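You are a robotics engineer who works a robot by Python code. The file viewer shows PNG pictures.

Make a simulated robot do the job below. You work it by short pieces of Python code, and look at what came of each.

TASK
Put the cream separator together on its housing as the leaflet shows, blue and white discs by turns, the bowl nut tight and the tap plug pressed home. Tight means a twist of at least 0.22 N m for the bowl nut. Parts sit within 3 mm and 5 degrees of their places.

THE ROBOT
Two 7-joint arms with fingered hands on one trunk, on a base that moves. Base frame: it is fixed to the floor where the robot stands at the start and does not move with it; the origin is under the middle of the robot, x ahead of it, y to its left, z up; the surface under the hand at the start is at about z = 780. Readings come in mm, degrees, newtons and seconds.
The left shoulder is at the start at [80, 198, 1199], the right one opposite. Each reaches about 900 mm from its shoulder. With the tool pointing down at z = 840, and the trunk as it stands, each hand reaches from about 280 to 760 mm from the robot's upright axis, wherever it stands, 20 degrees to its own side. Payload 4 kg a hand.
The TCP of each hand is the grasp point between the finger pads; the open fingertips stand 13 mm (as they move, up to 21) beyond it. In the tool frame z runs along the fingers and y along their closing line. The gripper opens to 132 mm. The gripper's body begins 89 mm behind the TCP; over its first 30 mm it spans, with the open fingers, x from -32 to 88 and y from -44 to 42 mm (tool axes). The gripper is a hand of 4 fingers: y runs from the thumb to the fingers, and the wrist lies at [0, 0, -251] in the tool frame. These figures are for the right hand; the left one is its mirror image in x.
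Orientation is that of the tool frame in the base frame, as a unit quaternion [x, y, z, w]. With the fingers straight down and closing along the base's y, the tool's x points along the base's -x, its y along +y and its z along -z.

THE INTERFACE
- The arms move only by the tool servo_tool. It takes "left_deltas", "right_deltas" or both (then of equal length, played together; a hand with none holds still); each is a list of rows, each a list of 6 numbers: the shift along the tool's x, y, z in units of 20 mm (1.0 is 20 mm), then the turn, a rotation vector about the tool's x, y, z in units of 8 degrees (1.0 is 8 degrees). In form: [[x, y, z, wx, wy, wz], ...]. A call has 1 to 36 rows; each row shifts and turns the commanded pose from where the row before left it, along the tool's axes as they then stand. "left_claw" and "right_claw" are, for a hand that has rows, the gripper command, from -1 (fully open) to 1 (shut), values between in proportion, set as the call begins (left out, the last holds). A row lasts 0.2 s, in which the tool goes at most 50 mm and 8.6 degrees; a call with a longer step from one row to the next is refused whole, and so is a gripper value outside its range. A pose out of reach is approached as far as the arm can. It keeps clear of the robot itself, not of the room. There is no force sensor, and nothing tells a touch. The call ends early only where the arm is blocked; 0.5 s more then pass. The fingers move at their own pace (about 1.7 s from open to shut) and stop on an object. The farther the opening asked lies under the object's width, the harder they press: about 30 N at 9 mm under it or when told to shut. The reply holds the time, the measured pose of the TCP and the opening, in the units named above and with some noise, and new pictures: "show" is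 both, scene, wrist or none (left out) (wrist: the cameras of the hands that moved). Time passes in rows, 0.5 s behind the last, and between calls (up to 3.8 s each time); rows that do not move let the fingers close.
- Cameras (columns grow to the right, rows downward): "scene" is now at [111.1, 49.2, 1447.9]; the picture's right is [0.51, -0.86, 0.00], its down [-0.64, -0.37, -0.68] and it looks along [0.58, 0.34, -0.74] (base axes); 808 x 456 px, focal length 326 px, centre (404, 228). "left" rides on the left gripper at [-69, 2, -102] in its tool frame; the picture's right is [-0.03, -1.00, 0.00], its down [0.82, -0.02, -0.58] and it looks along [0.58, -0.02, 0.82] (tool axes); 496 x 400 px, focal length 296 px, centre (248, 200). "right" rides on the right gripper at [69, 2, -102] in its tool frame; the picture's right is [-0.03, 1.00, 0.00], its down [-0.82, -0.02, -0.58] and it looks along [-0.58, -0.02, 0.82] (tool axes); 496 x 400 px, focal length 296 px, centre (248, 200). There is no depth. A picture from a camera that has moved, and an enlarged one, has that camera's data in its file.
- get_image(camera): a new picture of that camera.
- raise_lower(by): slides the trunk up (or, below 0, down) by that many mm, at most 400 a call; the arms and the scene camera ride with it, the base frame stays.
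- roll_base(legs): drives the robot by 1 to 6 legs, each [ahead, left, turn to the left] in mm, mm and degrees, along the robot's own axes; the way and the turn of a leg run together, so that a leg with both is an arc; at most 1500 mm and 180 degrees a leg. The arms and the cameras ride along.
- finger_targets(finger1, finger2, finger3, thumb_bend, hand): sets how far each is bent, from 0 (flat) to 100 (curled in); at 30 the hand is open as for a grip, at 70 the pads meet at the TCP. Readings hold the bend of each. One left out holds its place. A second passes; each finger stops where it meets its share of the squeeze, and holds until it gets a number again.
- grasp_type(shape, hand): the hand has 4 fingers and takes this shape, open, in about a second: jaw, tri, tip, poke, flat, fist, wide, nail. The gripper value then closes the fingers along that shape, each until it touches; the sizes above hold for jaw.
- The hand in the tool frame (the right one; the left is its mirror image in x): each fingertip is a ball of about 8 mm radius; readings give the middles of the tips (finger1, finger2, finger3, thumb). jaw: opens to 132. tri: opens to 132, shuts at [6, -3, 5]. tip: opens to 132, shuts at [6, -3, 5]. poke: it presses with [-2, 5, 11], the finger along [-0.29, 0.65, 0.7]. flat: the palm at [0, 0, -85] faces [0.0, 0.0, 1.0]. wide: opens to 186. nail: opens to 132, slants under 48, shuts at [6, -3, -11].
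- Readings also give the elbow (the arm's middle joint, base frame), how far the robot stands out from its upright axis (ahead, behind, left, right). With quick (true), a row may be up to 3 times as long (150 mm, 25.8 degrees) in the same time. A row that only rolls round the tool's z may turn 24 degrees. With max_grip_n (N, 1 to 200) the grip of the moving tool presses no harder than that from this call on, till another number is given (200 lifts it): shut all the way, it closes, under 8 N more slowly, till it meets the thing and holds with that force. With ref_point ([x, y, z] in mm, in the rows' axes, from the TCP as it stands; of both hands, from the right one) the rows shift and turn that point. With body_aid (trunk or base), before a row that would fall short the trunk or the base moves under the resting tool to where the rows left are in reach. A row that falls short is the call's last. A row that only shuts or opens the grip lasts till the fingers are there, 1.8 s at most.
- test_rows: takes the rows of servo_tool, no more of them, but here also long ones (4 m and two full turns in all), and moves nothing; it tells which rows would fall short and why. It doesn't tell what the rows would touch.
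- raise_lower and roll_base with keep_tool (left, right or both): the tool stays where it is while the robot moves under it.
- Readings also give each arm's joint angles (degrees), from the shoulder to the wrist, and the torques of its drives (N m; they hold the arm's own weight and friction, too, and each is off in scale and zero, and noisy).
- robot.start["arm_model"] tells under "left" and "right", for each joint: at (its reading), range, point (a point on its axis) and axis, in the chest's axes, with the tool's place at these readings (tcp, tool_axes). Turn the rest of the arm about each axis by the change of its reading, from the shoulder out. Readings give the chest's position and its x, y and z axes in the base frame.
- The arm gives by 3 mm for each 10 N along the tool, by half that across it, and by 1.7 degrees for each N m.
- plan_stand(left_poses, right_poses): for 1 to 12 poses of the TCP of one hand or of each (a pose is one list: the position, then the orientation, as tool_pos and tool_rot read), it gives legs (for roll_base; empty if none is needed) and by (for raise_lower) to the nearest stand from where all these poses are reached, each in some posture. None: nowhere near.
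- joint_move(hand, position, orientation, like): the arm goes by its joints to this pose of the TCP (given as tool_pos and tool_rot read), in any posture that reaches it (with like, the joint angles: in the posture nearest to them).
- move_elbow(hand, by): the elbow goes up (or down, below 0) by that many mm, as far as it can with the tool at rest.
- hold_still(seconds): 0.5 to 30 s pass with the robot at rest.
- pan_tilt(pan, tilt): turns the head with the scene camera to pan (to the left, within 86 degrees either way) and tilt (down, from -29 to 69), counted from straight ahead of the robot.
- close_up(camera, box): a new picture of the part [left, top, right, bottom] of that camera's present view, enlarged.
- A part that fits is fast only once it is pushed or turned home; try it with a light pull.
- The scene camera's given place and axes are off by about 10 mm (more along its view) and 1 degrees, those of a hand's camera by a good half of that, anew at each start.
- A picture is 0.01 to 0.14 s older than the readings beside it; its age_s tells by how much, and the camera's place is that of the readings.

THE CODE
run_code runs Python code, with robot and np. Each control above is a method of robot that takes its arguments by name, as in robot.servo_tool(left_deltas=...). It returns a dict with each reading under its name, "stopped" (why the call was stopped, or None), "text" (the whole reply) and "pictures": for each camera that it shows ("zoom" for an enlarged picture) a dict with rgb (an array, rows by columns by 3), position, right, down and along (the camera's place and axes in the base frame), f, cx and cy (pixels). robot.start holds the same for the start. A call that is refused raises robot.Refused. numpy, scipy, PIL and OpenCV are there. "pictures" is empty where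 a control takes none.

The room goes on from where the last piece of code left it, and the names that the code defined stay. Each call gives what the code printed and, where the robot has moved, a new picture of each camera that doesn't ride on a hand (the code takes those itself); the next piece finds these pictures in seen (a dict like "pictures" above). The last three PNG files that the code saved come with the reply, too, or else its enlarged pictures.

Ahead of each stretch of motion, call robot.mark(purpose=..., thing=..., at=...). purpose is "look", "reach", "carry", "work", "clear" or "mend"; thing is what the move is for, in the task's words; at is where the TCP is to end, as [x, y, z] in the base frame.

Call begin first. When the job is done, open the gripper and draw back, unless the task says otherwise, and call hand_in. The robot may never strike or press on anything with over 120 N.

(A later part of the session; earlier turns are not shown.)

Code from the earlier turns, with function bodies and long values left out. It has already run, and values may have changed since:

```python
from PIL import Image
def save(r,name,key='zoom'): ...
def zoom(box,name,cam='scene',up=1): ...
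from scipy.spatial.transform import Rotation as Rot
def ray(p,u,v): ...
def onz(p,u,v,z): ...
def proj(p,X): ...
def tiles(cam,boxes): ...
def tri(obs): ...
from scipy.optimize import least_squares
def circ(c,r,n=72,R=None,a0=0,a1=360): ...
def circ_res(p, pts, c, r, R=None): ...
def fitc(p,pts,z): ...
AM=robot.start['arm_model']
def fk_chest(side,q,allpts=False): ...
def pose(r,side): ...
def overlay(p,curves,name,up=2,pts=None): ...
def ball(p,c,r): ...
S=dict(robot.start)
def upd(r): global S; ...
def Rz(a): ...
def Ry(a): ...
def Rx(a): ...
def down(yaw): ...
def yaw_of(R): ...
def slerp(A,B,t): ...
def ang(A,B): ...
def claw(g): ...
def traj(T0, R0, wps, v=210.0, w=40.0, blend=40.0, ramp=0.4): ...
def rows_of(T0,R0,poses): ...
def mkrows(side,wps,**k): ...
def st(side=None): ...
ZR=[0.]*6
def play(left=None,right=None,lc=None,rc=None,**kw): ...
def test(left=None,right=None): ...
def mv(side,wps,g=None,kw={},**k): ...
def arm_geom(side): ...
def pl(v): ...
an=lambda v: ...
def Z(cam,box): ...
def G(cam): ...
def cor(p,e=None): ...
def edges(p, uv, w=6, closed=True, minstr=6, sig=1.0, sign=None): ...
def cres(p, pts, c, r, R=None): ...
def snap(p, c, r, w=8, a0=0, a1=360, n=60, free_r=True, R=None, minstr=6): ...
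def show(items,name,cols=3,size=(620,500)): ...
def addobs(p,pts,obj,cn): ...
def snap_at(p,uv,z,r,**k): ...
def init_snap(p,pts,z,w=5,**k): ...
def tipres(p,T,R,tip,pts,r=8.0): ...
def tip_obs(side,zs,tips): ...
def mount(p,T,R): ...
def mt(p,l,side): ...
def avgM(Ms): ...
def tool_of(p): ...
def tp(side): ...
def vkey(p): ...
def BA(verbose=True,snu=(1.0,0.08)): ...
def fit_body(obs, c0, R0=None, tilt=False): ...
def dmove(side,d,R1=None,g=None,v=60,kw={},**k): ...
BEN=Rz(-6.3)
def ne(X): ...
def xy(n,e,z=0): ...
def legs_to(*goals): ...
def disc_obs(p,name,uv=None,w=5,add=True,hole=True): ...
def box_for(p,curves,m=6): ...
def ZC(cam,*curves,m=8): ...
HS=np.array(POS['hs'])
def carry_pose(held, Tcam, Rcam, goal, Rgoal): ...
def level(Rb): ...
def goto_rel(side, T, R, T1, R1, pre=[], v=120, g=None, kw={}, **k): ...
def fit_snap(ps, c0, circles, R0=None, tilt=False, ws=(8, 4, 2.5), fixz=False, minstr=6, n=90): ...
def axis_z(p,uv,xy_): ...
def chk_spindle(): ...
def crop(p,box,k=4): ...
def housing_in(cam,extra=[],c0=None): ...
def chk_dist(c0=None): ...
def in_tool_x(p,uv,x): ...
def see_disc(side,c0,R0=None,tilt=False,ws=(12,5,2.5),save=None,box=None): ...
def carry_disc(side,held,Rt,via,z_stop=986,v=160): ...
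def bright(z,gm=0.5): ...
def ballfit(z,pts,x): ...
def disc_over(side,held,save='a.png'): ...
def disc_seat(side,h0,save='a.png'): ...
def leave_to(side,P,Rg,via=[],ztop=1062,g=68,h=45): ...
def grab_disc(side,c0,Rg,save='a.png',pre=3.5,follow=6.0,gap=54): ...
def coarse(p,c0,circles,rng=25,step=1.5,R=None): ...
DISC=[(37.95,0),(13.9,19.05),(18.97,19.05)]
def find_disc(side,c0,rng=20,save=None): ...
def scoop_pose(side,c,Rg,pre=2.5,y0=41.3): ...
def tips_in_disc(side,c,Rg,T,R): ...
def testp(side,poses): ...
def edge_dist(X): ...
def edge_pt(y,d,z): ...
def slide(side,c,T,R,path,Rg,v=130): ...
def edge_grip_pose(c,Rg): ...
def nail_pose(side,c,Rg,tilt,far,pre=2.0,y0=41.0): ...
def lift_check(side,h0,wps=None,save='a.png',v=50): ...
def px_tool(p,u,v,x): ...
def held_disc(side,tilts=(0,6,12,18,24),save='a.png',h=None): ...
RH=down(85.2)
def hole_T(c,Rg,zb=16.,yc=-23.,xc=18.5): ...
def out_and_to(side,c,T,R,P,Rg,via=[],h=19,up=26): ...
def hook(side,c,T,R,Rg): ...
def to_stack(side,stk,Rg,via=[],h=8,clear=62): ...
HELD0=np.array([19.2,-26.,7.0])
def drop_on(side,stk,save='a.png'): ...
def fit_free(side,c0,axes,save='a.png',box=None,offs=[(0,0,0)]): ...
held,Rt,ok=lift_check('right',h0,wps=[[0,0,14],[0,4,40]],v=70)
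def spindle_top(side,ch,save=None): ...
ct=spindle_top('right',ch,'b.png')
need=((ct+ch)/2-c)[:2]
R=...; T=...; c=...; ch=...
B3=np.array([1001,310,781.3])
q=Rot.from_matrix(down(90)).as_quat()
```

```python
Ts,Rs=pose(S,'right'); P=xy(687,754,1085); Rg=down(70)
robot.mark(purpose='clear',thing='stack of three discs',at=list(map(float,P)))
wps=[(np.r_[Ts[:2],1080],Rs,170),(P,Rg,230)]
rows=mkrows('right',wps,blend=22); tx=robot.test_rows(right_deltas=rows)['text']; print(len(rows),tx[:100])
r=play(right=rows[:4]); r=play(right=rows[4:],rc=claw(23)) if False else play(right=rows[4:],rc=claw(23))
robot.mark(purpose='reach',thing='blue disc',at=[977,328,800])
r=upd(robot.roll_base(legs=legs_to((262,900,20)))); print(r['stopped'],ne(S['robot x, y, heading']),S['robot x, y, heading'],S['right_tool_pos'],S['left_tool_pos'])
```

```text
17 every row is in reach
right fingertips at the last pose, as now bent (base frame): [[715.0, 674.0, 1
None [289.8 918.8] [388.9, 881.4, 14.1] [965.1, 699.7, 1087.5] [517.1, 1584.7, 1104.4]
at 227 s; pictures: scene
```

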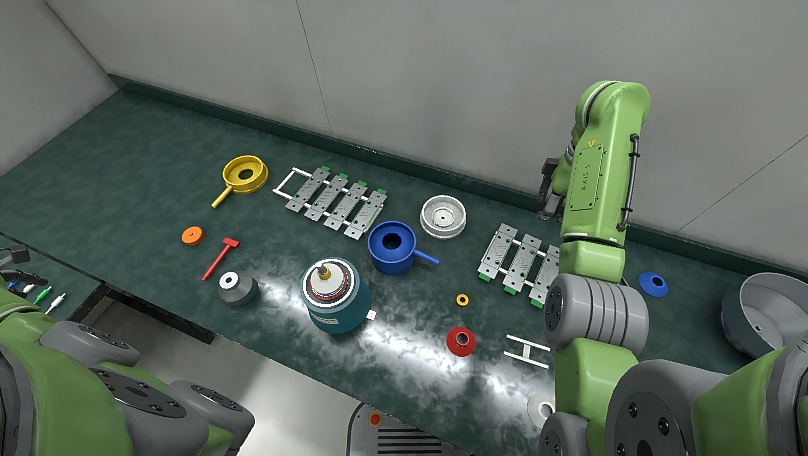

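```python
show([(G('right'),[],[]),(G('left'),[],[])],'a.png',size=(744,600))
zb=ZC('scene',circ(B3,50)); cb=coarse(zb,B3,DISC,15,1.0); cb,_,e,g=fit_snap(zb,cb,[(37.95,0),(13.9,19.05)],ws=(8,4,2.5),fixz=True); print(cb,e)
show([(zb,[x[1] for x in g],[])],'b.png')
Ts,Rs=pose(S,'right'); print(yaw_of(Rs),S['chest position'],S['right_elbow'])
rows=mkrows('right',[(hole_T(cb,down(90))+[0,0,200],down(90))]); print(robot.test_rows(right_deltas=rows)['text'][:500])
print(robot.start['chest position'])
```

```text
[1000.6  308.9  781.3] 0.10817938108962075
90.16185205398402 [393.1, 883.2, 1432.6] [665.6, 707.5, 1251.6]
every row is in reach
right fingertips at the last pose, as now bent (base frame): [[958.0, 311.0, 997.0], [958.0, 347.0, 997.0], [996.0, 347.0, 997.0], [996.0, 310.0, 997.0]]
[3.1, 3.1, 1198.7]
at 227 s; pictures: scene, a.png, b.png
```

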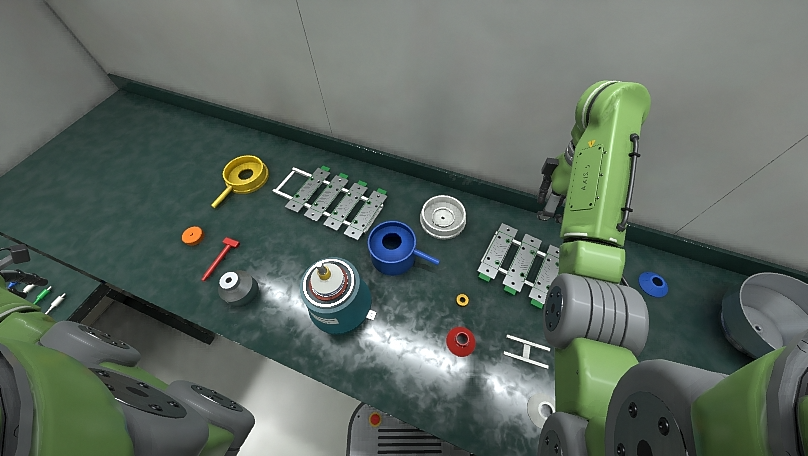

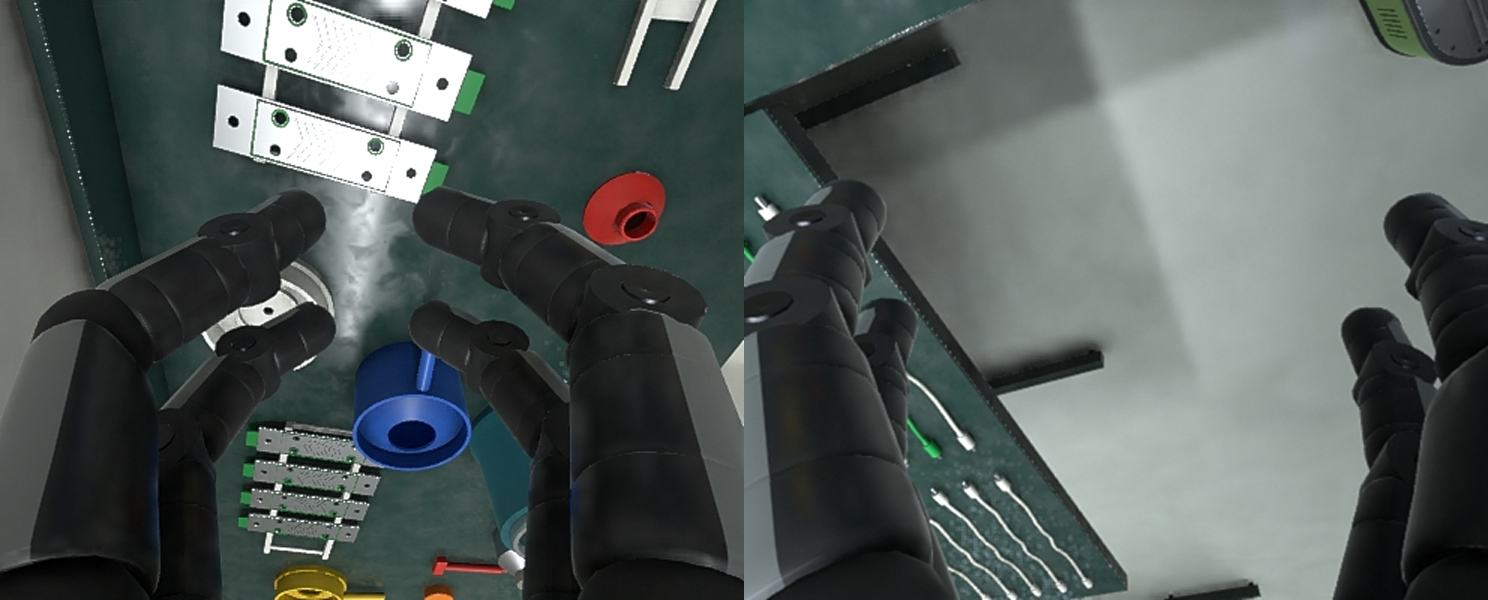

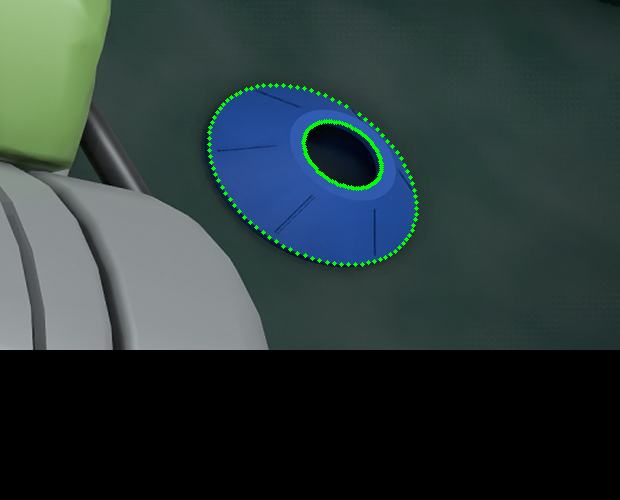

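```python
B3=cb.copy(); Rg=down(90); dz=None
for d in (140,160,180,200):
    rows=mkrows('right',[(hole_T(B3,Rg)+[8,-6,d],Rg)]); tx=robot.test_rows(right_deltas=rows)['text']
    if tx.startswith('every'): dz=d+15; break
print(dz)
r=upd(robot.raise_lower(by=-dz)); print(r['stopped'],S['chest position'],S['right_tool_pos'],S['left_tool_pos'])
Ts,Rs=pose(S,'right'); Tg=hole_T(B3,Rg)
wps=[(np.r_[Tg[:2]+[0,25],865],Rg,220),(Tg+[0,0,22],Rg,90)]
rows=mkrows('right',wps,blend=25); tx=robot.test_rows(right_deltas=rows)['text']; print(len(rows),tx[:300])
if tx.startswith('every'):
    r=play(right=rows); print(S['right_elbow'],ne(S['right_elbow']))
    c,Rb,T,R=find_disc('right',B3,rng=12,save='a.png')
```

```text
175
None [390.5, 884.7, 1261.0] [962.3, 700.9, 915.3] [513.2, 1584.8, 927.7]
13 every row is in reach
right fingertips at the last pose, as now bent (base frame): [[961.0, 310.0, 815.0], [961.0, 346.0, 815.0], [999.0, 346.0, 816.0], [999.0, 309.0, 816.0]]
[742.3, 519.5, 1122.1] [680.8 597.8]
disc [1000.6  309.6  781.6] err 0.13 n 196 in tool [ 16.9 -21.1  37.8] tilt [0. 0.]
at 233 s; pictures: scene, a.png
```

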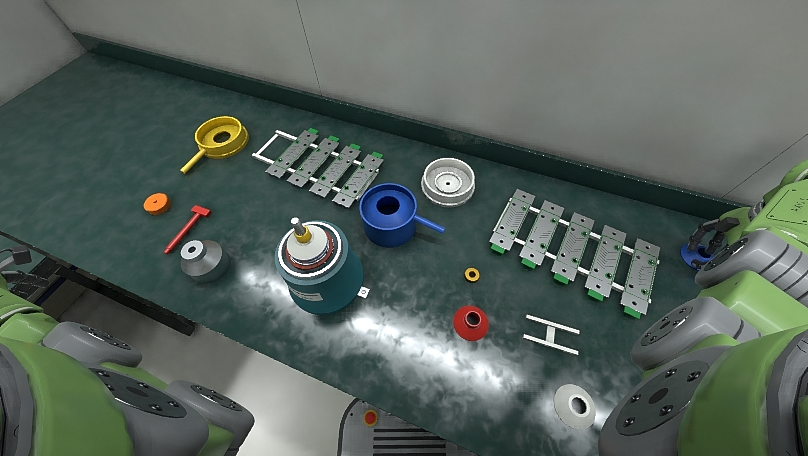

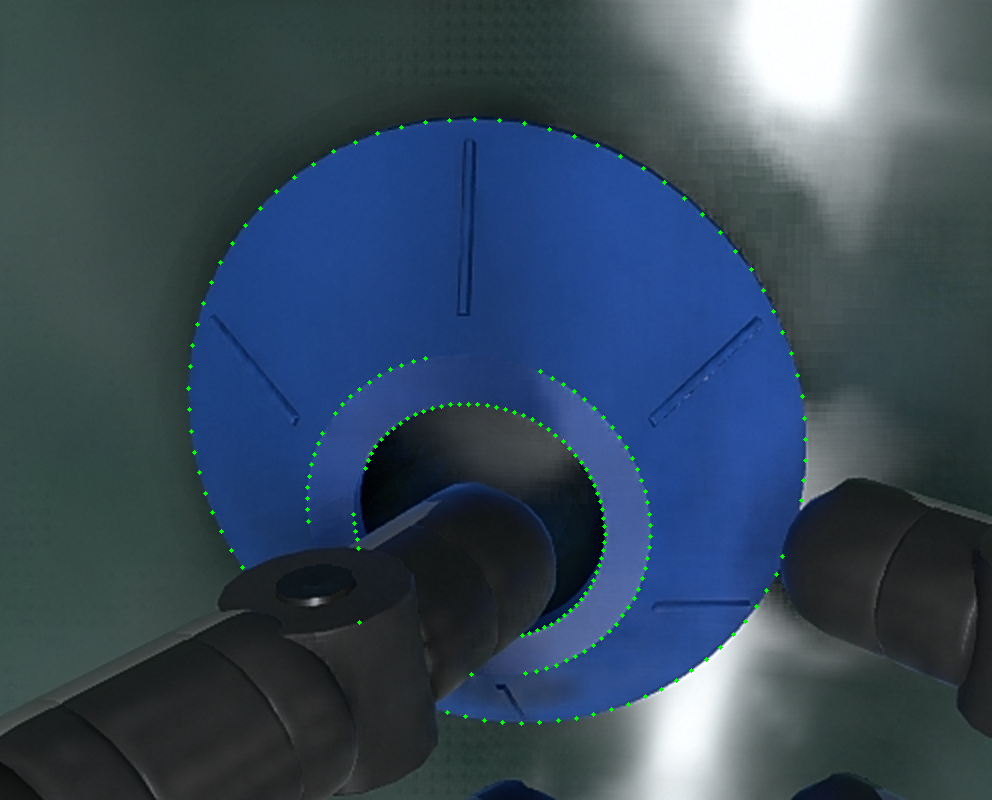

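```python
def legs_to(*goals):
    x,y,h=S['robot x, y, heading']; out=[]
    for g in goals:
        X=xy(g[0],g[1]); hh=(g[2] if len(g)>2 else 0)-6.3; th=hh-h
        d=Rz(h+th/2).T@np.array([X[0]-x,X[1]-y,0])/np.sinc(th/360)
        out.append([float(d[0]),float(d[1]),float(th)]); x,y,h=X[0],X[1],hh
    return out
def relpos(a,l,z):
    x,y,h=S['robot x, y, heading']; return np.array([x,y,z])+Rz(h)@np.array([a,l,0.])
if hook('right',c,T,R,Rg):
    robot.mark(purpose='carry',thing='blue disc',at=[708,672,808])
    Ts,Rs=pose(S,'right'); P=relpos(480,-130,905); print(ne(P))
    rows=mkrows('right',[(Ts+[0,0,24],Rs,70),(Ts+[-10,30,75],Rs,150),(P,down(105.6),220)],blend=20)
    r=play(right=rows); print(S['right_fingertips'])
    c,Rb,T,R=held_disc('right',tilts=(12,18,24))
```

```text
disc [999.8 308.2 781.4] err 0.12 n 199 in tool [ 19.9 -23.1  18.3] tilt [0. 0.]
[[18.3, 14.2, 5.5], [-17.9, 7.0, 5.9], [-17.6, -8.1, 6.1], [18.5, -13.8, 6.3]]
[784.9 964.3]
[[17.5, 8.7, 3.9], [-18.0, 5.4, 3.7], [-18.2, -6.5, 4.0], [17.8, -8.6, 4.1]]
held [917.3 860.3 896. ] in tool [ 17.6 -26.4   6.8] axis in tool [-0.   0.3 -0.9] tilt 19.8 n 165 0.24
at 240 s; pictures: scene, a.png
```

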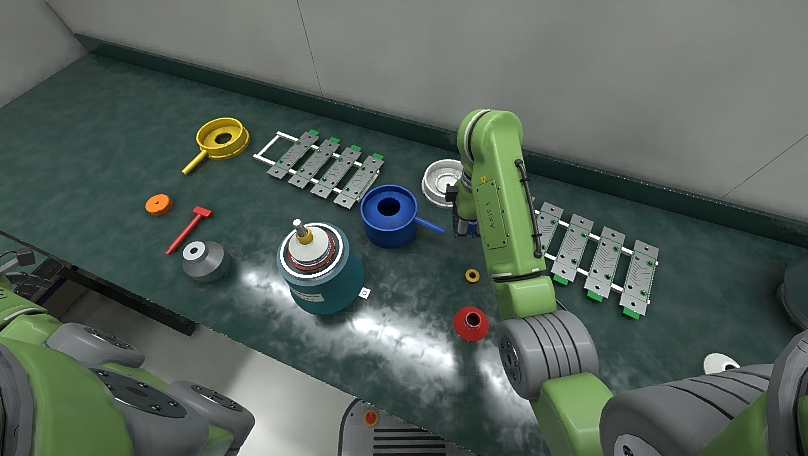

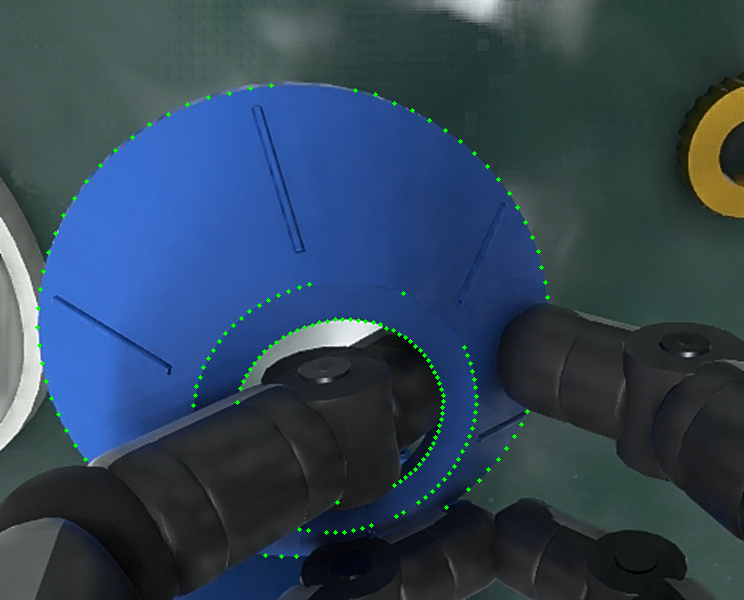

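```python
PARTS=dict(red=((716,815,795),48),nut=((825,828,787),26),bsp=((926,1040,815),115),cham=((1074,924,795),75),hood=((711,1465,810),62),plug=((800,1530,785),95),flo=((825,1651,787),42),ysp=((1040,1602,795),125),tank=((923,84,850),135))
VW={}
def keep(tag,cam,names):
    full_=G(cam)
    for nm in names:
        P,rr=PARTS[nm]; P=np.array(P,float)
        uv=proj(cor(full_),P[None])[0]; H,W=full_['rgb'].shape[:2]
        if not(0<uv[0]<W and 0<uv[1]<H) or (P-np.array(full_['position']))@np.array(full_['along'])<0: continue
        VW[(nm,tag)]=ZC(cam,circ(P+[0,0,rr*0.3],rr),circ(P-[0,0,rr*0.3],rr),m=2)
keep('s1','scene',['red','nut','bsp','cham','hood','plug','flo','ysp'])
keep('r1','right',['nut','bsp','cham','red'])
ks=list(VW); print(ks)
show([(VW[k],[],[]) for k in ks if k[1]=='s1'],'a.png',size=(620,360)); show([(VW[k],[],[]) for k in ks if k[1]=='r1'],'b.png',cols=2)
```

```text
[('red', 's1'), ('nut', 's1'), ('bsp', 's1'), ('cham', 's1'), ('hood', 's1'), ('plug', 's1'), ('flo', 's1'), ('ysp', 's1'), ('nut', 'r1'), ('bsp', 'r1')]
at 240 s; pictures: a.png, b.png
```

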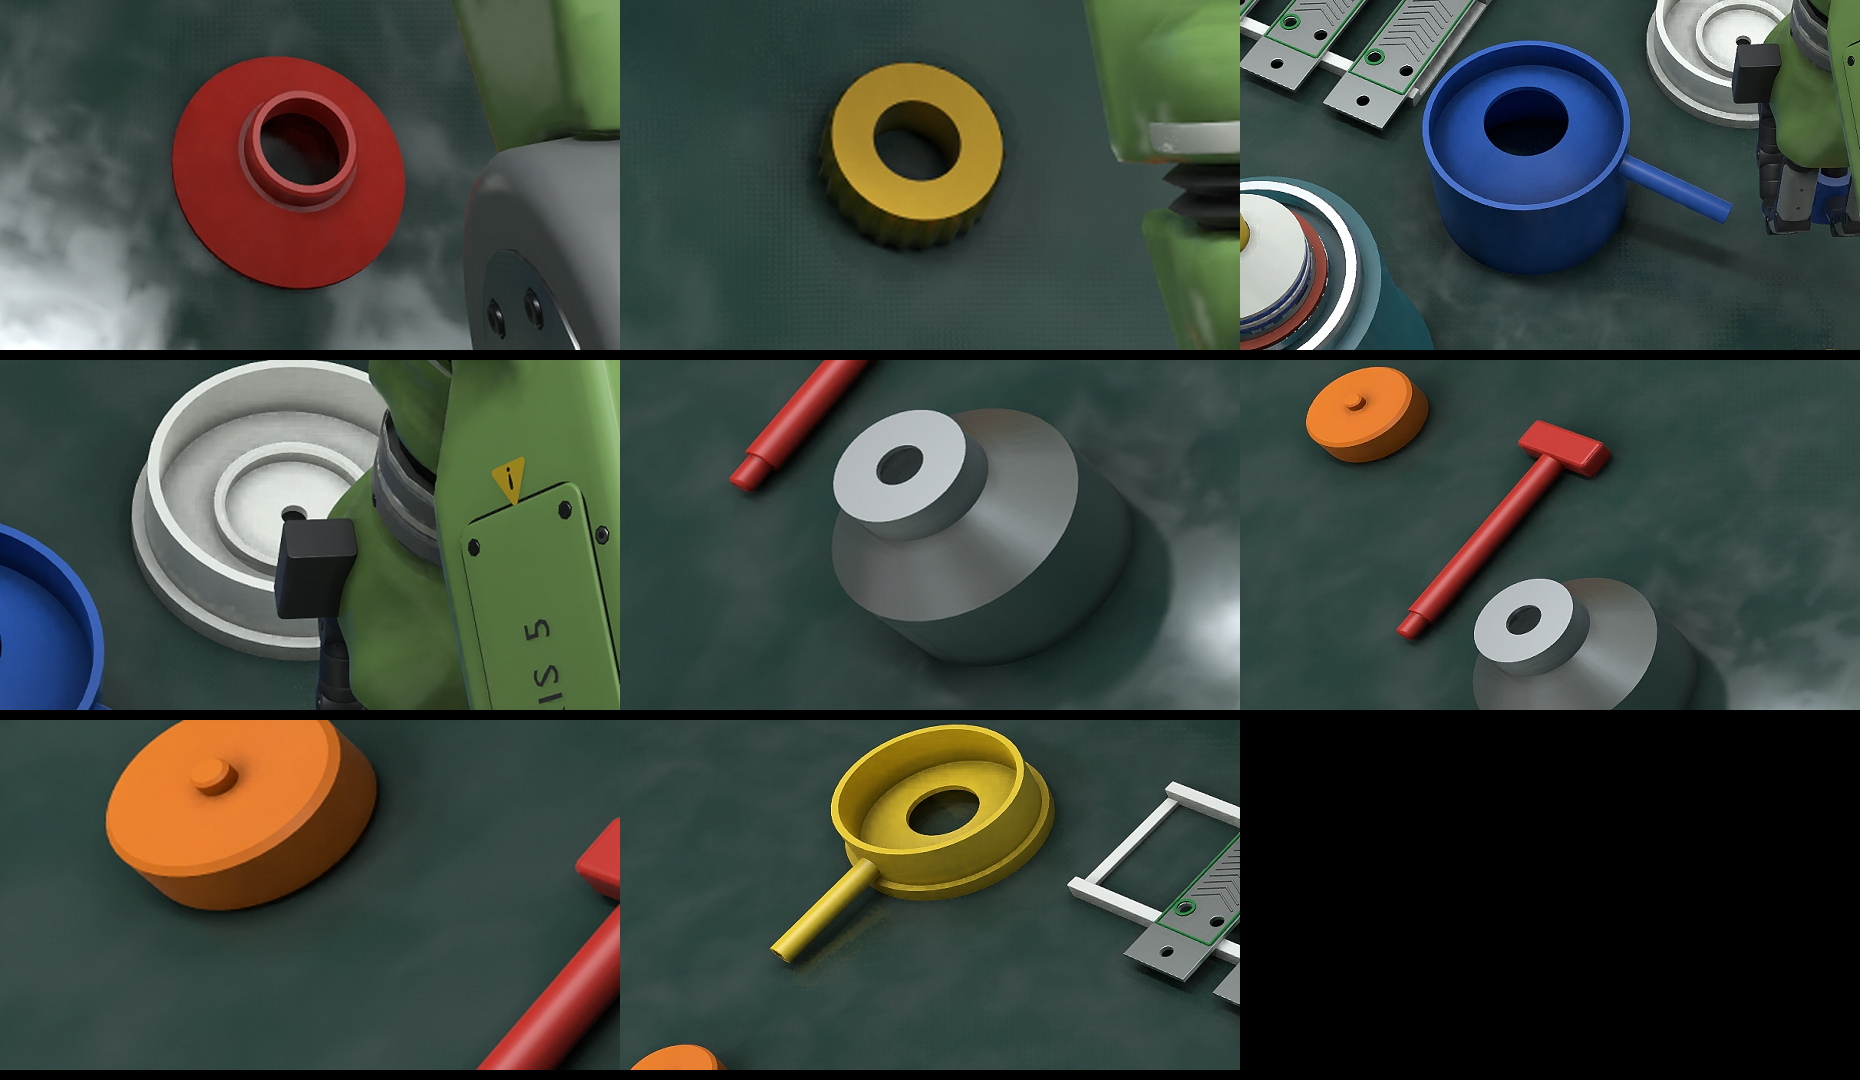

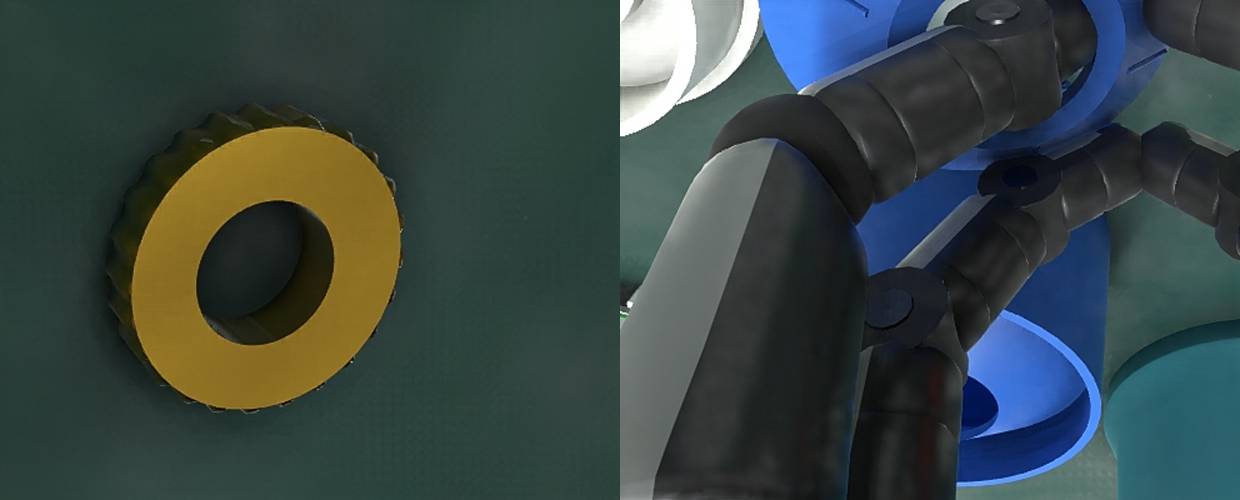

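```python
r=upd(robot.raise_lower(by=172)); print(r['stopped'],S['right_tool_pos'],S['left_tool_pos'])
r=upd(robot.roll_base(legs=legs_to((163,900,0),(158,690,0)))); print(r['stopped'],ne(S['robot x, y, heading']),S['robot x, y, heading'],S['right_tool_pos'],ne(S['right_tool_pos']),S['left_tool_pos'])
keep('s2','scene',['red','nut','bsp','cham','hood','plug','flo','ysp','tank'])
Ts,Rs=pose(S,'right'); HP=np.array([732.,650.])
Tg=np.r_[HP,801.5]-RH@HELD0
rows=mkrows('right',[(np.r_[Tg[:2],Ts[2]-40],RH,200),(Tg+[0,0,25],RH,210),(Tg,RH,60)],blend=50); print(len(rows),robot.test_rows(right_deltas=rows)['text'][:300])
```

```text
None [887.4, 870.7, 1068.7] [514.4, 1585.9, 1090.2]
None [158.7 692.1] [233.7, 670.5, -6.5] [693.7, 483.3, 1068.2] [636.5 556.5] [596.4, 1282.0, 1091.8]
14 every row is in reach
right fingertips at the last pose, as now bent (base frame): [[699.0, 656.0, 805.0], [705.0, 692.0, 805.0], [716.0, 691.0, 805.0], [716.0, 655.0, 805.0]]
at 246 s; pictures: scene, 637_zoom.png, 639_zoom.png, 641_zoom.png
```

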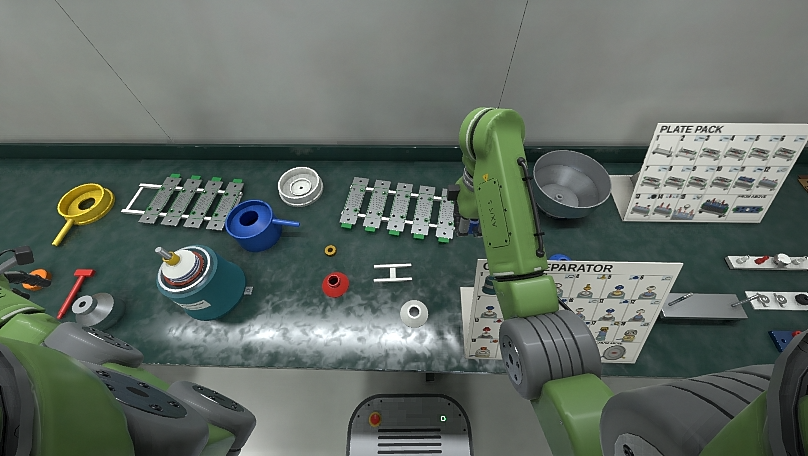

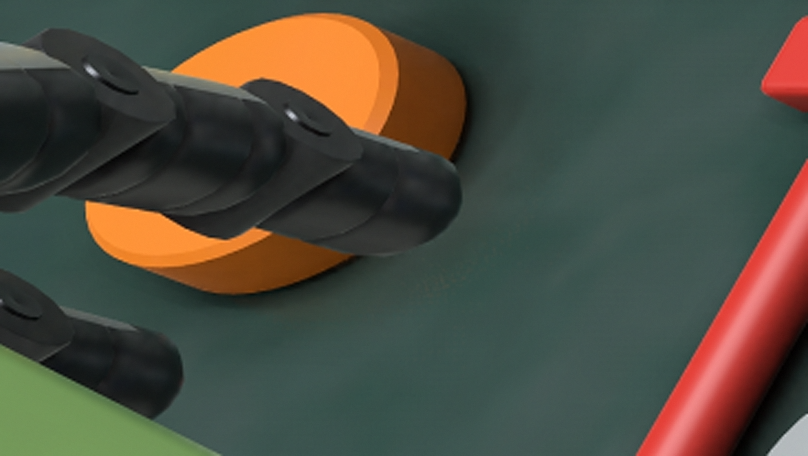

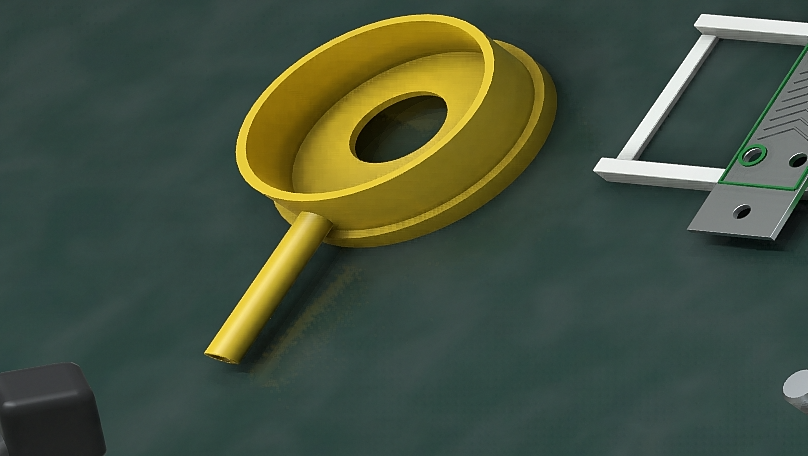

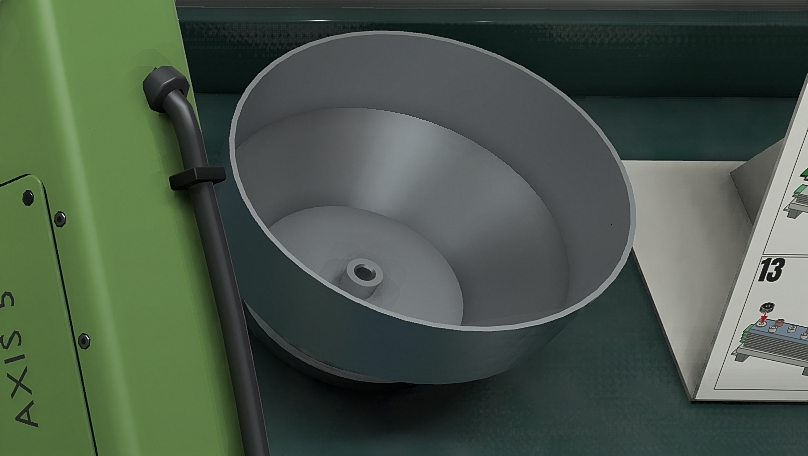

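```python
r=play(right=rows); print(S['right_elbow'],ne(S['right_elbow']))
c,Rb,T,R=held_disc('right',tilts=(12,18,24),save=None)
pg=G('right'); show([(pg,[],[np.array([[x+0.083*(y-612),y,788.7] for y in np.linspace(590,715,30) for x in (706.6,751.4)])])],'b.png',size=(992,800))
```

```text
[440.6, 541.2, 1151.4] [378.6 586.3]
held [732.8 653.2 800.7] in tool [ 17.4 -26.6   6.2] axis in tool [-0.   0.4 -0.9] tilt 21.0 n 171 0.17
at 249 s; pictures: scene, b.png
```

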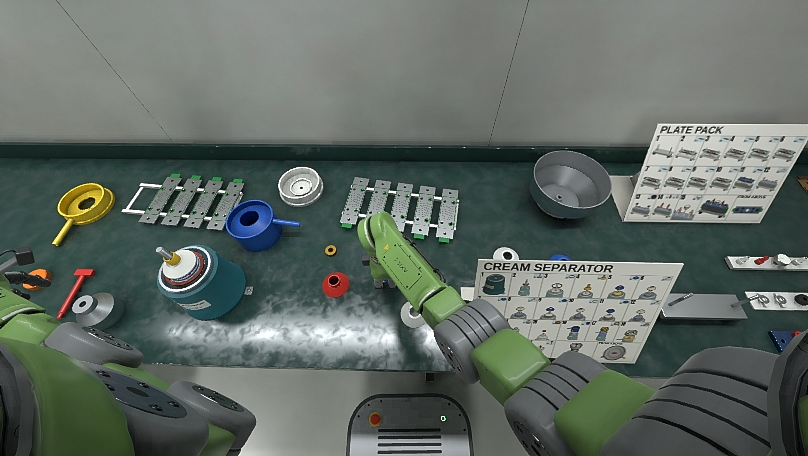

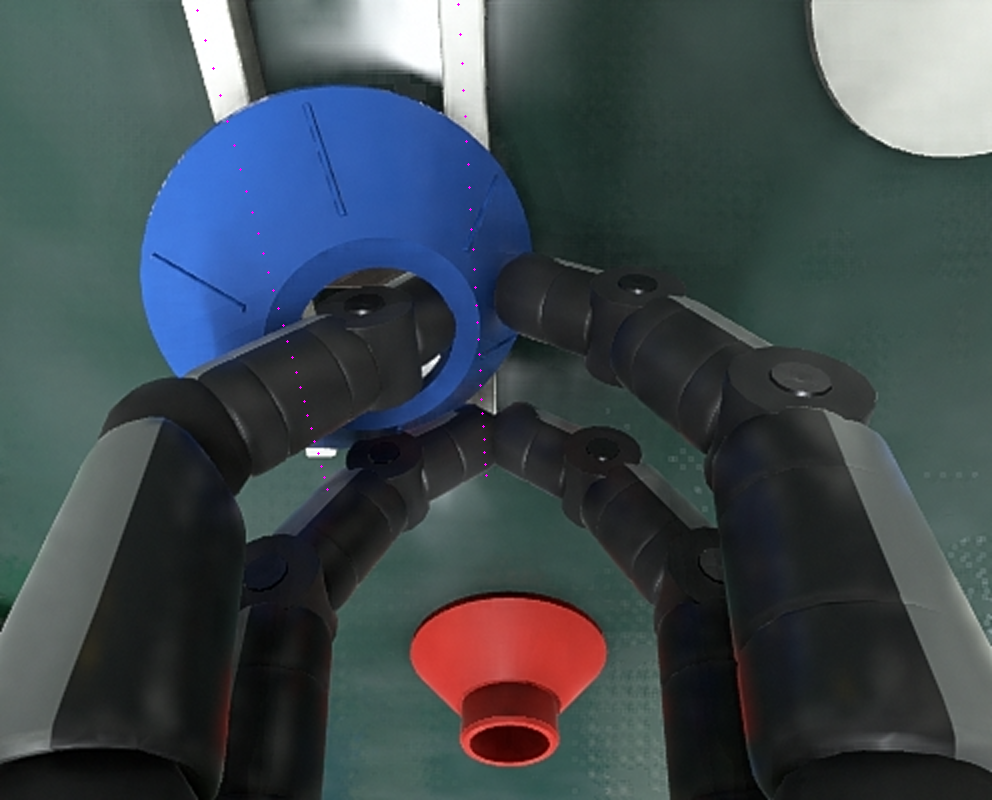

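```python
r=play(right=[ZR,ZR],rc=claw(24))
c,Rb,T,R=fit_free('right',np.array([731.5,651,792.4]),[(0,0),(6,0)],offs=[(0,0,0),(3,0,0)],save='b.png')
STK=c.copy(); W3=np.array([606.4,606.4,781.3])
if abs(c[2]-792.4)<2.5:
    rows,Tg=out_and_to('right',c,T,R,W3,RH)
    robot.mark(purpose='reach',thing='white disc',at=list(map(float,Tg)))
    r=play(right=rows,rc=claw(23)); print(ne(S['right_elbow']),S['right_elbow'][2])
    c,Rb,T,R=find_disc('right',W3,rng=12,save='a.png')
```

```text
disc [729.9 649.8 790.2] in tool [ 20.9 -24.1  16.5] axis in tool [   0.   -0. -100.] tilt 0.1 n 200 0.13
[261.7 507.8] 1118.3
disc [606.9 606.6 780.8] err 0.10 n 175 in tool [ 18.4 -22.9  36.5] tilt [0. 0.]
at 253 s; pictures: scene, b.png, a.png
```

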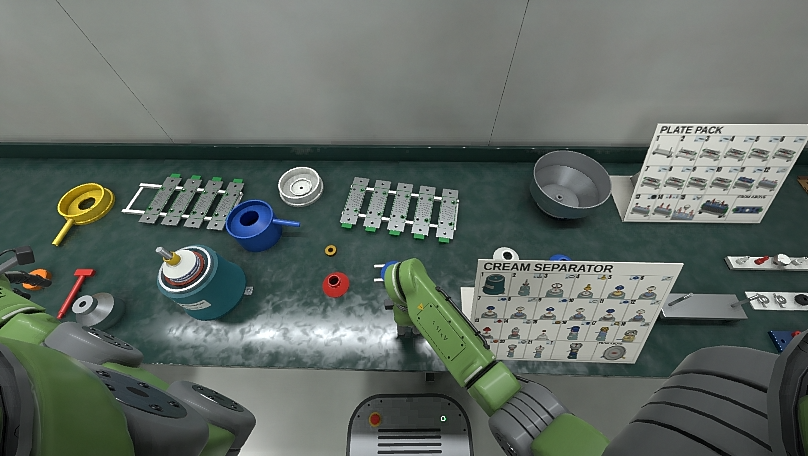

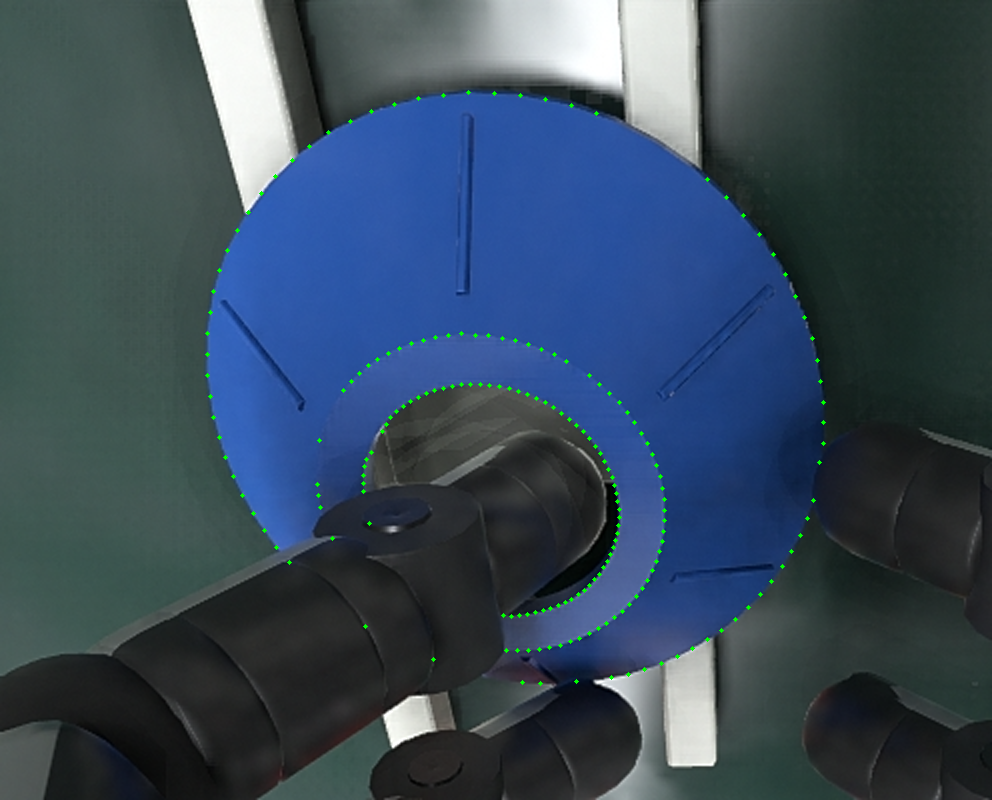

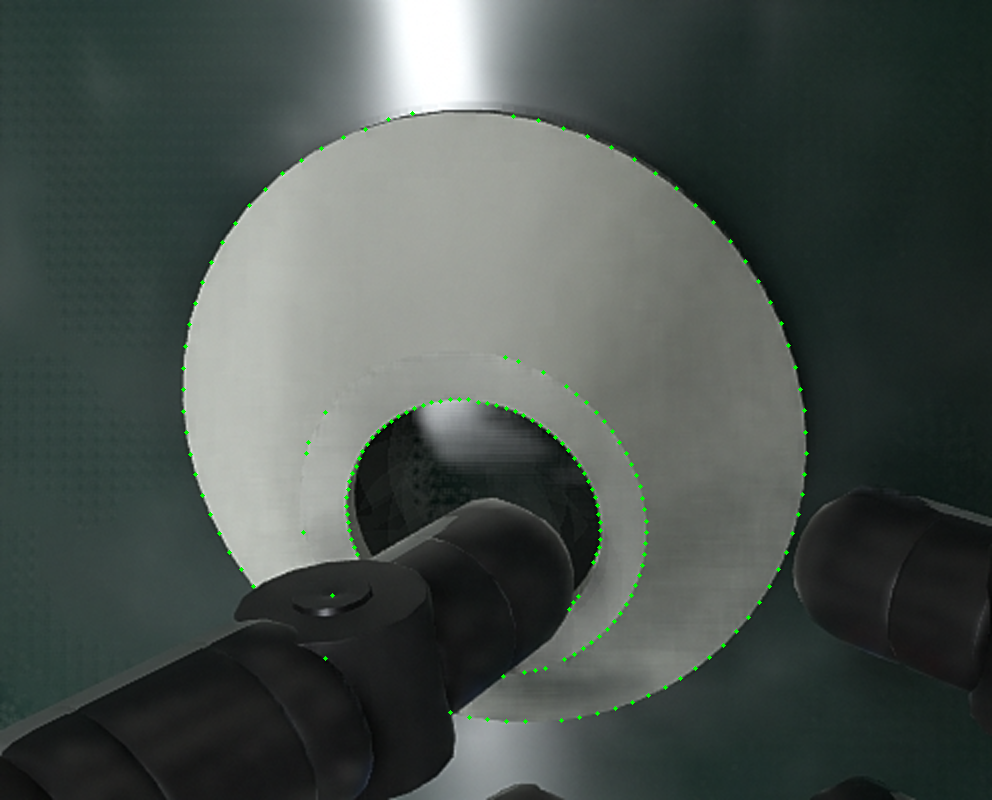

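```python
HELD0=np.array([18.4,-26.3,6.6])
def drop_on(side,stk,save='a.png'):
    c,Rb,T,R=held_disc(side,tilts=(12,18,24),save=None); e=T+R@HELD0-stk; print('over stack',e,c-stk)
    if np.hypot(e[0],e[1])>5.5 or e[2]>31 or np.array(S[side+'_fingertips'])[0,1]<6.5: print('CHECK'); return None
    r=play(**{side:[ZR,ZR],side[0]+'c':claw(24)})
    o=fit_free(side,stk+[0,0,4],[(0,0),(7,0),(14,0)],offs=[(0,0,0),(0,3,-2)],save=save); print('nest',o[0]-stk)
    return o
if hook('right',c,T,R,RH):
    rows,Tg=to_stack('right',STK+[2,0,0.7],RH,h=0.5)
    robot.mark(purpose='carry',thing='white disc',at=list(map(float,Tg)))
    r=play(right=rows); print(S['right_fingertips'])
    o=drop_on('right',STK)
```

```text
disc [605.5 605.5 780.9] err 0.11 n 189 in tool [ 19.  -23.1  19.6] tilt [0. 0.]
[[17.4, 10.9, 4.1], [-17.4, 4.5, 5.5], [-17.9, -6.7, 5.6], [18.4, -9.2, 4.1]]
[[17.7, 7.4, 4.5], [-17.6, 5.4, 4.4], [-18.1, -6.9, 3.9], [18.3, -8.9, 5.2]]
held [732.2 649.3 815.9] in tool [ 17.7 -25.    8. ] axis in tool [-0.   0.3 -0.9] tilt 19.3 n 184 0.13
over stack [ 3.6 -1.2 27.2] [ 2.3 -0.4 25.7]
disc [728.6 649.9 796.2] in tool [ 17.4 -22.5  24.9] axis in tool [ -1.  13. -99.] tilt 7.1 n 203 0.1
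nest [-1.3  0.1  6.1]
at 259 s; pictures: scene, a.png
```

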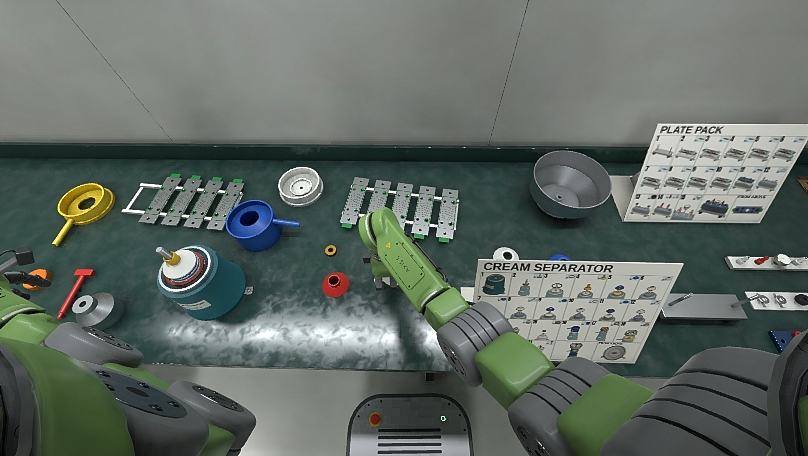

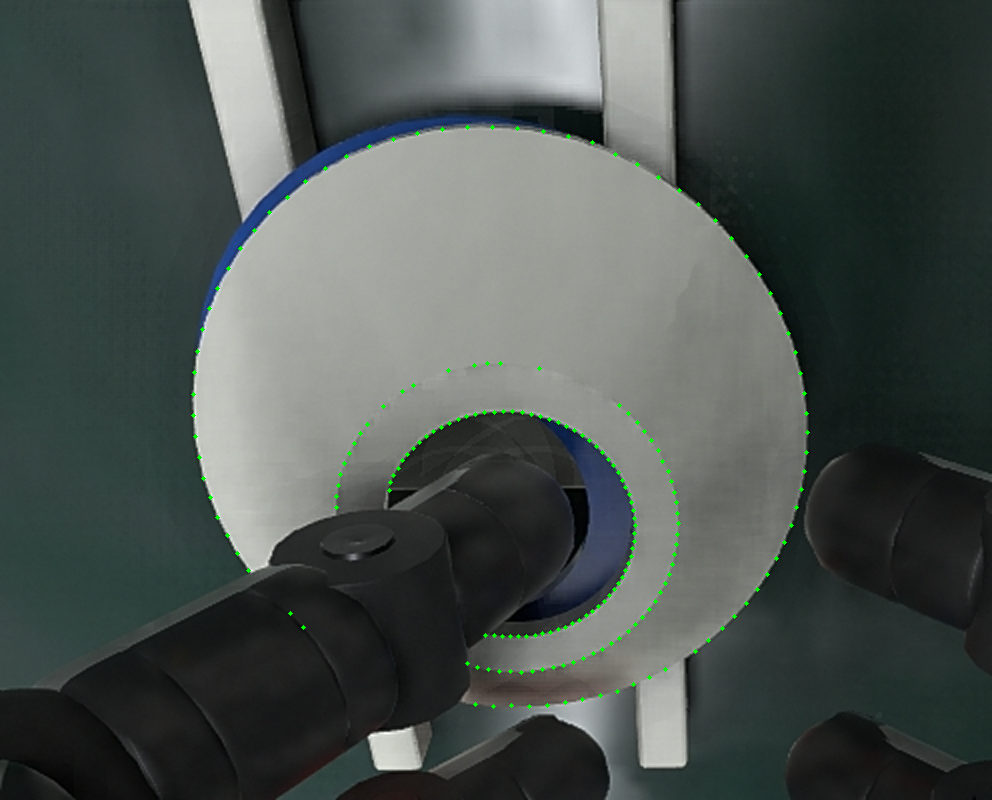

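```python
c,Rb,T,R=o
print(AM['right'])
def joints_world(side,q=None,Sx=None):
    Sx=Sx or S; m=AM[side]; q=np.array(Sx[side+'_joint angles']) if q is None else np.array(q)
    P=np.array(m['point'],float); A=np.array(m['axis'],float); d=q-np.array(m['at'])
    Rr=np.eye(3); t=np.zeros(3); out=[]
    for i in range(7):
        p=Rr@P[i]+t; a=Rr@A[i]; out.append(p); Q=Rot.from_rotvec(a/np.linalg.norm(a)*np.radians(d[i])).as_matrix()
        Rr=Q@Rr; t=Q@(t-p)+p
    out.append(Rr@np.array(m['tcp'])+t); C=np.array(Sx['chest axes']).T
    return np.array([C@p+Sx['chest position'] for p in out])
J=joints_world('right'); print(np.array([[*ne(p),p[2]] for p in J]).round()); print(S['right_elbow'],S['right_tool_pos'],S['right_joint angles'])
zz=Z('scene',[340,190,720,400]); Image.fromarray(zz['rgb']).save('a.png')
```

```text
{'at': [-21.49, 56.12, 32.59, 29.54, 105.53, 164.25, 36.98], 'range': [[-107.0, 107.0], [-66.0, 124.0], [-26.0, 95.0], [2.0, 147.0], [-164.0, 164.0], [-164.0, 164.0], [-172.0, 172.0]], 'point': [[76.6, -201.0, 99.9], [76.9, -200.8, -0.2], [206.9, -149.4, -93.3], [363.8, -87.7, -60.5], [459.6, -50.0, -45.7], [629.4, 16.6, 53.2], [629.7, 17.0, -16.8]], 'axis': [[0.0026, 0.0027, -1.0], [0.3663, -0.9305, -0.0016], [0.3663, -0.9305, -0.0016], [0.3663, -0.9305, -0.0016], [0.8184, 0.3213, 0.4764], [0.6938, 0.5232, -0.4949], [0.0042, 0.0046, -1.0]], 'slides': [False, False, False, False, False, False, False], 'tcp': [630.5, 17.8, -198.2], 'tool_axes': [[-1.0, 0.0, -0.0042], [0.0, 1.0, 0.0045], [0.0042, 0.0046, -1.0]]}
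[[ 236.  493. 1527.]
 [ 236.  493. 1427.]
 [ 268.  513. 1263.]
 [ 377.  582. 1150.]
 [ 455.  631. 1102.]
 [ 629.  741. 1076.]
 [ 629.  741. 1006.]
 [ 629.  742.  825.]]
[437.7, 533.9, 1149.5] [707.6, 670.6, 823.5] [-32.5, 12.9, 23.5, 46.4, 149.7, 99.5, -0.1]
at 259 s; pictures: a.png
```

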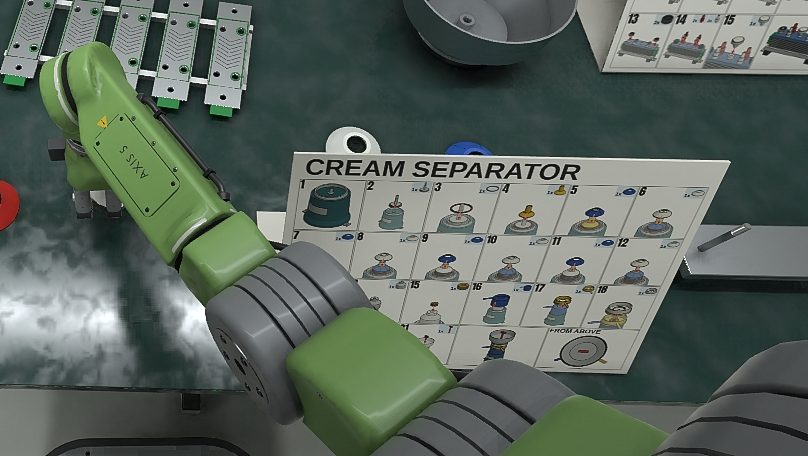

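```python
tl=onz(cor(zz),295,152,1045); tr_=onz(cor(zz),729,160,1045); print(ne(tl),ne(tr_))
print('tri top-left',tri([(cor(zz),295,152),(cor(seen['scene']),477,259)]) if False else '')
def planar(q2,q3,q4):
    q=list(AM['right']['at']); q[1:4]=[q2,q3,q4]
    _,_,pts,ax=fk_chest('right',q,True); s0=pts[1]
    return np.array([[np.hypot(*(p-s0)[:2])*np.sign((p-s0)[:2]@[0.93,0.366]),p[2]] for p in pts[1:6]])
def family(rho,dzw):
    out=[]
    for q3 in np.arange(-26,95,4.):
        f=lambda x: planar(x[0],q3,x[1])[-1]-[rho,dzw]
        s=least_squares(f,[20,40],bounds=([-66,2],[124,147]))
        if np.linalg.norm(s.fun)<0.5: out.append((s.x[0],q3,s.x[1],planar(s.x[0],q3,s.x[1])))
    return out
def segd(a,b,c,d):
    A=a+np.linspace(0,1,40)[:,None]*(b-a); B=c+np.linspace(0,1,60)[:,None]*(d-c)
    return np.min(np.linalg.norm(A[:,None]-B[None],axis=2))
L1=np.array([556,534,1045.]);L2=np.array([554,124,1045.])
def clear(sh,tcp,chest=1427):
    v=np.array(tcp[:2])-sh; rho=np.linalg.norm(v); u=v/rho; res=[]
    for q2,q3,q4,P in family(rho,tcp[2]+251-chest):
        W=np.array([[*(sh+u*p[0]),chest+p[1]] for p in P])
        res.append((round(q3),round(q4),round(W[2,2]),round(min(segd(W[i],W[i+1],L1,L2) for i in (2,3)))))
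    return round(rho),res[::2]+res[-1:]
for nm,t in dict(b4near=(647,251,800),b4far=(693,251,800),w4near=(673,409,800),w4far=(719,409,800),w4far2=(722,378,800)).items():
    print(nm,clear(np.array([236,493.]),t))
```

```text
[568.1 537.2] [550.2 119.6]
tri top-left 
b4near (477, [(-26, 65, 1144, 26), (-18, 62, 1141, 25), (-10, 58, 1141, 25), (-2, 54, 1143, 26), (6, 48, 1147, 27), (14, 42, 1154, 30), (22, 34, 1164, 33), (30, 25, 1179, 38), (38, 12, 1201, 45), (42, 3, 1219, 51)])
b4far (517, [(-26, 40, 1197, 62), (-18, 39, 1191, 59), (-10, 35, 1189, 58), (-2, 30, 1193, 60), (6, 22, 1204, 65), (10, 15, 1214, 71)])
w4near (445, [(-26, 76, 1123, 20), (-18, 73, 1120, 19), (-10, 69, 1120, 19), (-2, 65, 1122, 20), (6, 60, 1125, 21), (14, 54, 1131, 23), (22, 48, 1139, 27), (30, 40, 1150, 31), (38, 32, 1163, 36), (46, 21, 1181, 43), (54, 7, 1206, 53), (54, 7, 1206, 53)])
w4far (490, [(-26, 59, 1157, 44), (-18, 56, 1153, 42), (-10, 52, 1153, 42), (-2, 48, 1155, 43), (6, 42, 1160, 46), (14, 35, 1168, 51), (22, 26, 1180, 57), (30, 15, 1200, 68), (34, 5, 1217, 78)])
w4far2 (499, [(-26, 54, 1167, 51), (-18, 51, 1163, 49), (-10, 48, 1162, 49), (-2, 43, 1165, 50), (6, 37, 1170, 53), (14, 29, 1180, 59), (22, 19, 1196, 68), (26, 12, 1209, 75)])
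at 259 s; pictures: none, as the robot has not moved
```

```python
def line_ray(a,b,p,u,v):
    o,d=ray(p,u,v); e=(b-a)/np.linalg.norm(b-a); n=np.cross(e,d); n/=np.linalg.norm(n)
    s=np.linalg.lstsq(np.c_[e,-d],o-a,rcond=None)[0]; return round(s[0]),round((o-a)@n,1),(n*np.sign((o-a)@n)).round(2)
pz=cor(zz)
for uv in [(85,150),(110,190),(145,232),(170,262),(195,295),(215,340),(135,70),(165,115),(200,165),(232,208),(265,245),(190,140),(222,185)]:
    print(uv,line_ray(J[5],J[4],pz,*uv))
print([ (k,type(globals()[k])) for k in ('P0','P1','P2','P3','P4','P5')])
ims=[]
for k in ('P0','P1','P2','P3','P4','P5'):
    p_=globals()[k]
    if isinstance(p_,dict) and 'rgb' in p_: print(k,np.round(p_['position']),np.round(proj(cor(p_) if 'cam' in p_ else p_,np.array([xy(*L1),xy(*L2)]))))
zl1=Z('scene',[457,244,507,274]); zl2=Z('scene',[655,248,705,278]); show([(zl1,[],[]),(zl2,[],[])],'a.png',size=(808,456))
```

```text
(85, 150) (58, np.float64(-38.8), array([-0.5,  0.9, -0.2]))
(110, 190) (108, np.float64(-41.6), array([-0.5,  0.9, -0.2]))
(145, 232) (161, np.float64(-38.2), array([-0.5,  0.9, -0.2]))
(170, 262) (196, np.float64(-36.0), array([-0.5,  0.9, -0.2]))
(195, 295) (230, np.float64(-35.3), array([-0.5,  0.9, -0.2]))
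(215, 340) (268, np.float64(-43.2), array([-0.5,  0.9, -0.2]))
(135, 70) (22, np.float64(46.5), array([ 0.5, -0.8,  0.3]))
(165, 115) (82, np.float64(40.4), array([ 0.5, -0.8,  0.3]))
(200, 165) (143, np.float64(35.5), array([ 0.5, -0.8,  0.3]))
(232, 208) (193, np.float64(32.9), array([ 0.5, -0.8,  0.3]))
(265, 245) (234, np.float64(34.2), array([ 0.5, -0.8,  0.3]))
(190, 140) (119, np.float64(43.1), array([ 0.5, -0.8,  0.3]))
(222, 185) (171, np.float64(38.9), array([ 0.5, -0.8,  0.3]))
[('P0', <class 'dict'>), ('P1', <class 'dict'>), ('P2', <class 'dict'>), ('P3', <class 'dict'>), ('P4', <class 'dict'>), ('P5', <class 'dict'>)]
P0 [ 111.   49. 1448.] [[354. 138.]
 [529. 213.]]
P1 [ 105.    4. 1427.] [[138.  79.]
 [367.  94.]]
P2 [  75.   96. 1468.] [[563. 235.]
 [803. 434.]]
P3 [ 164.  127. 1566.] [[501. 282.]
 [702. 488.]]
P4 [ 221.  142. 1678.] [[480. 330.]
 [653. 555.]]
P5 [ 400. 1034. 1642.] [[675. 266.]
 [885. 264.]]
at 259 s; pictures: a.png
```

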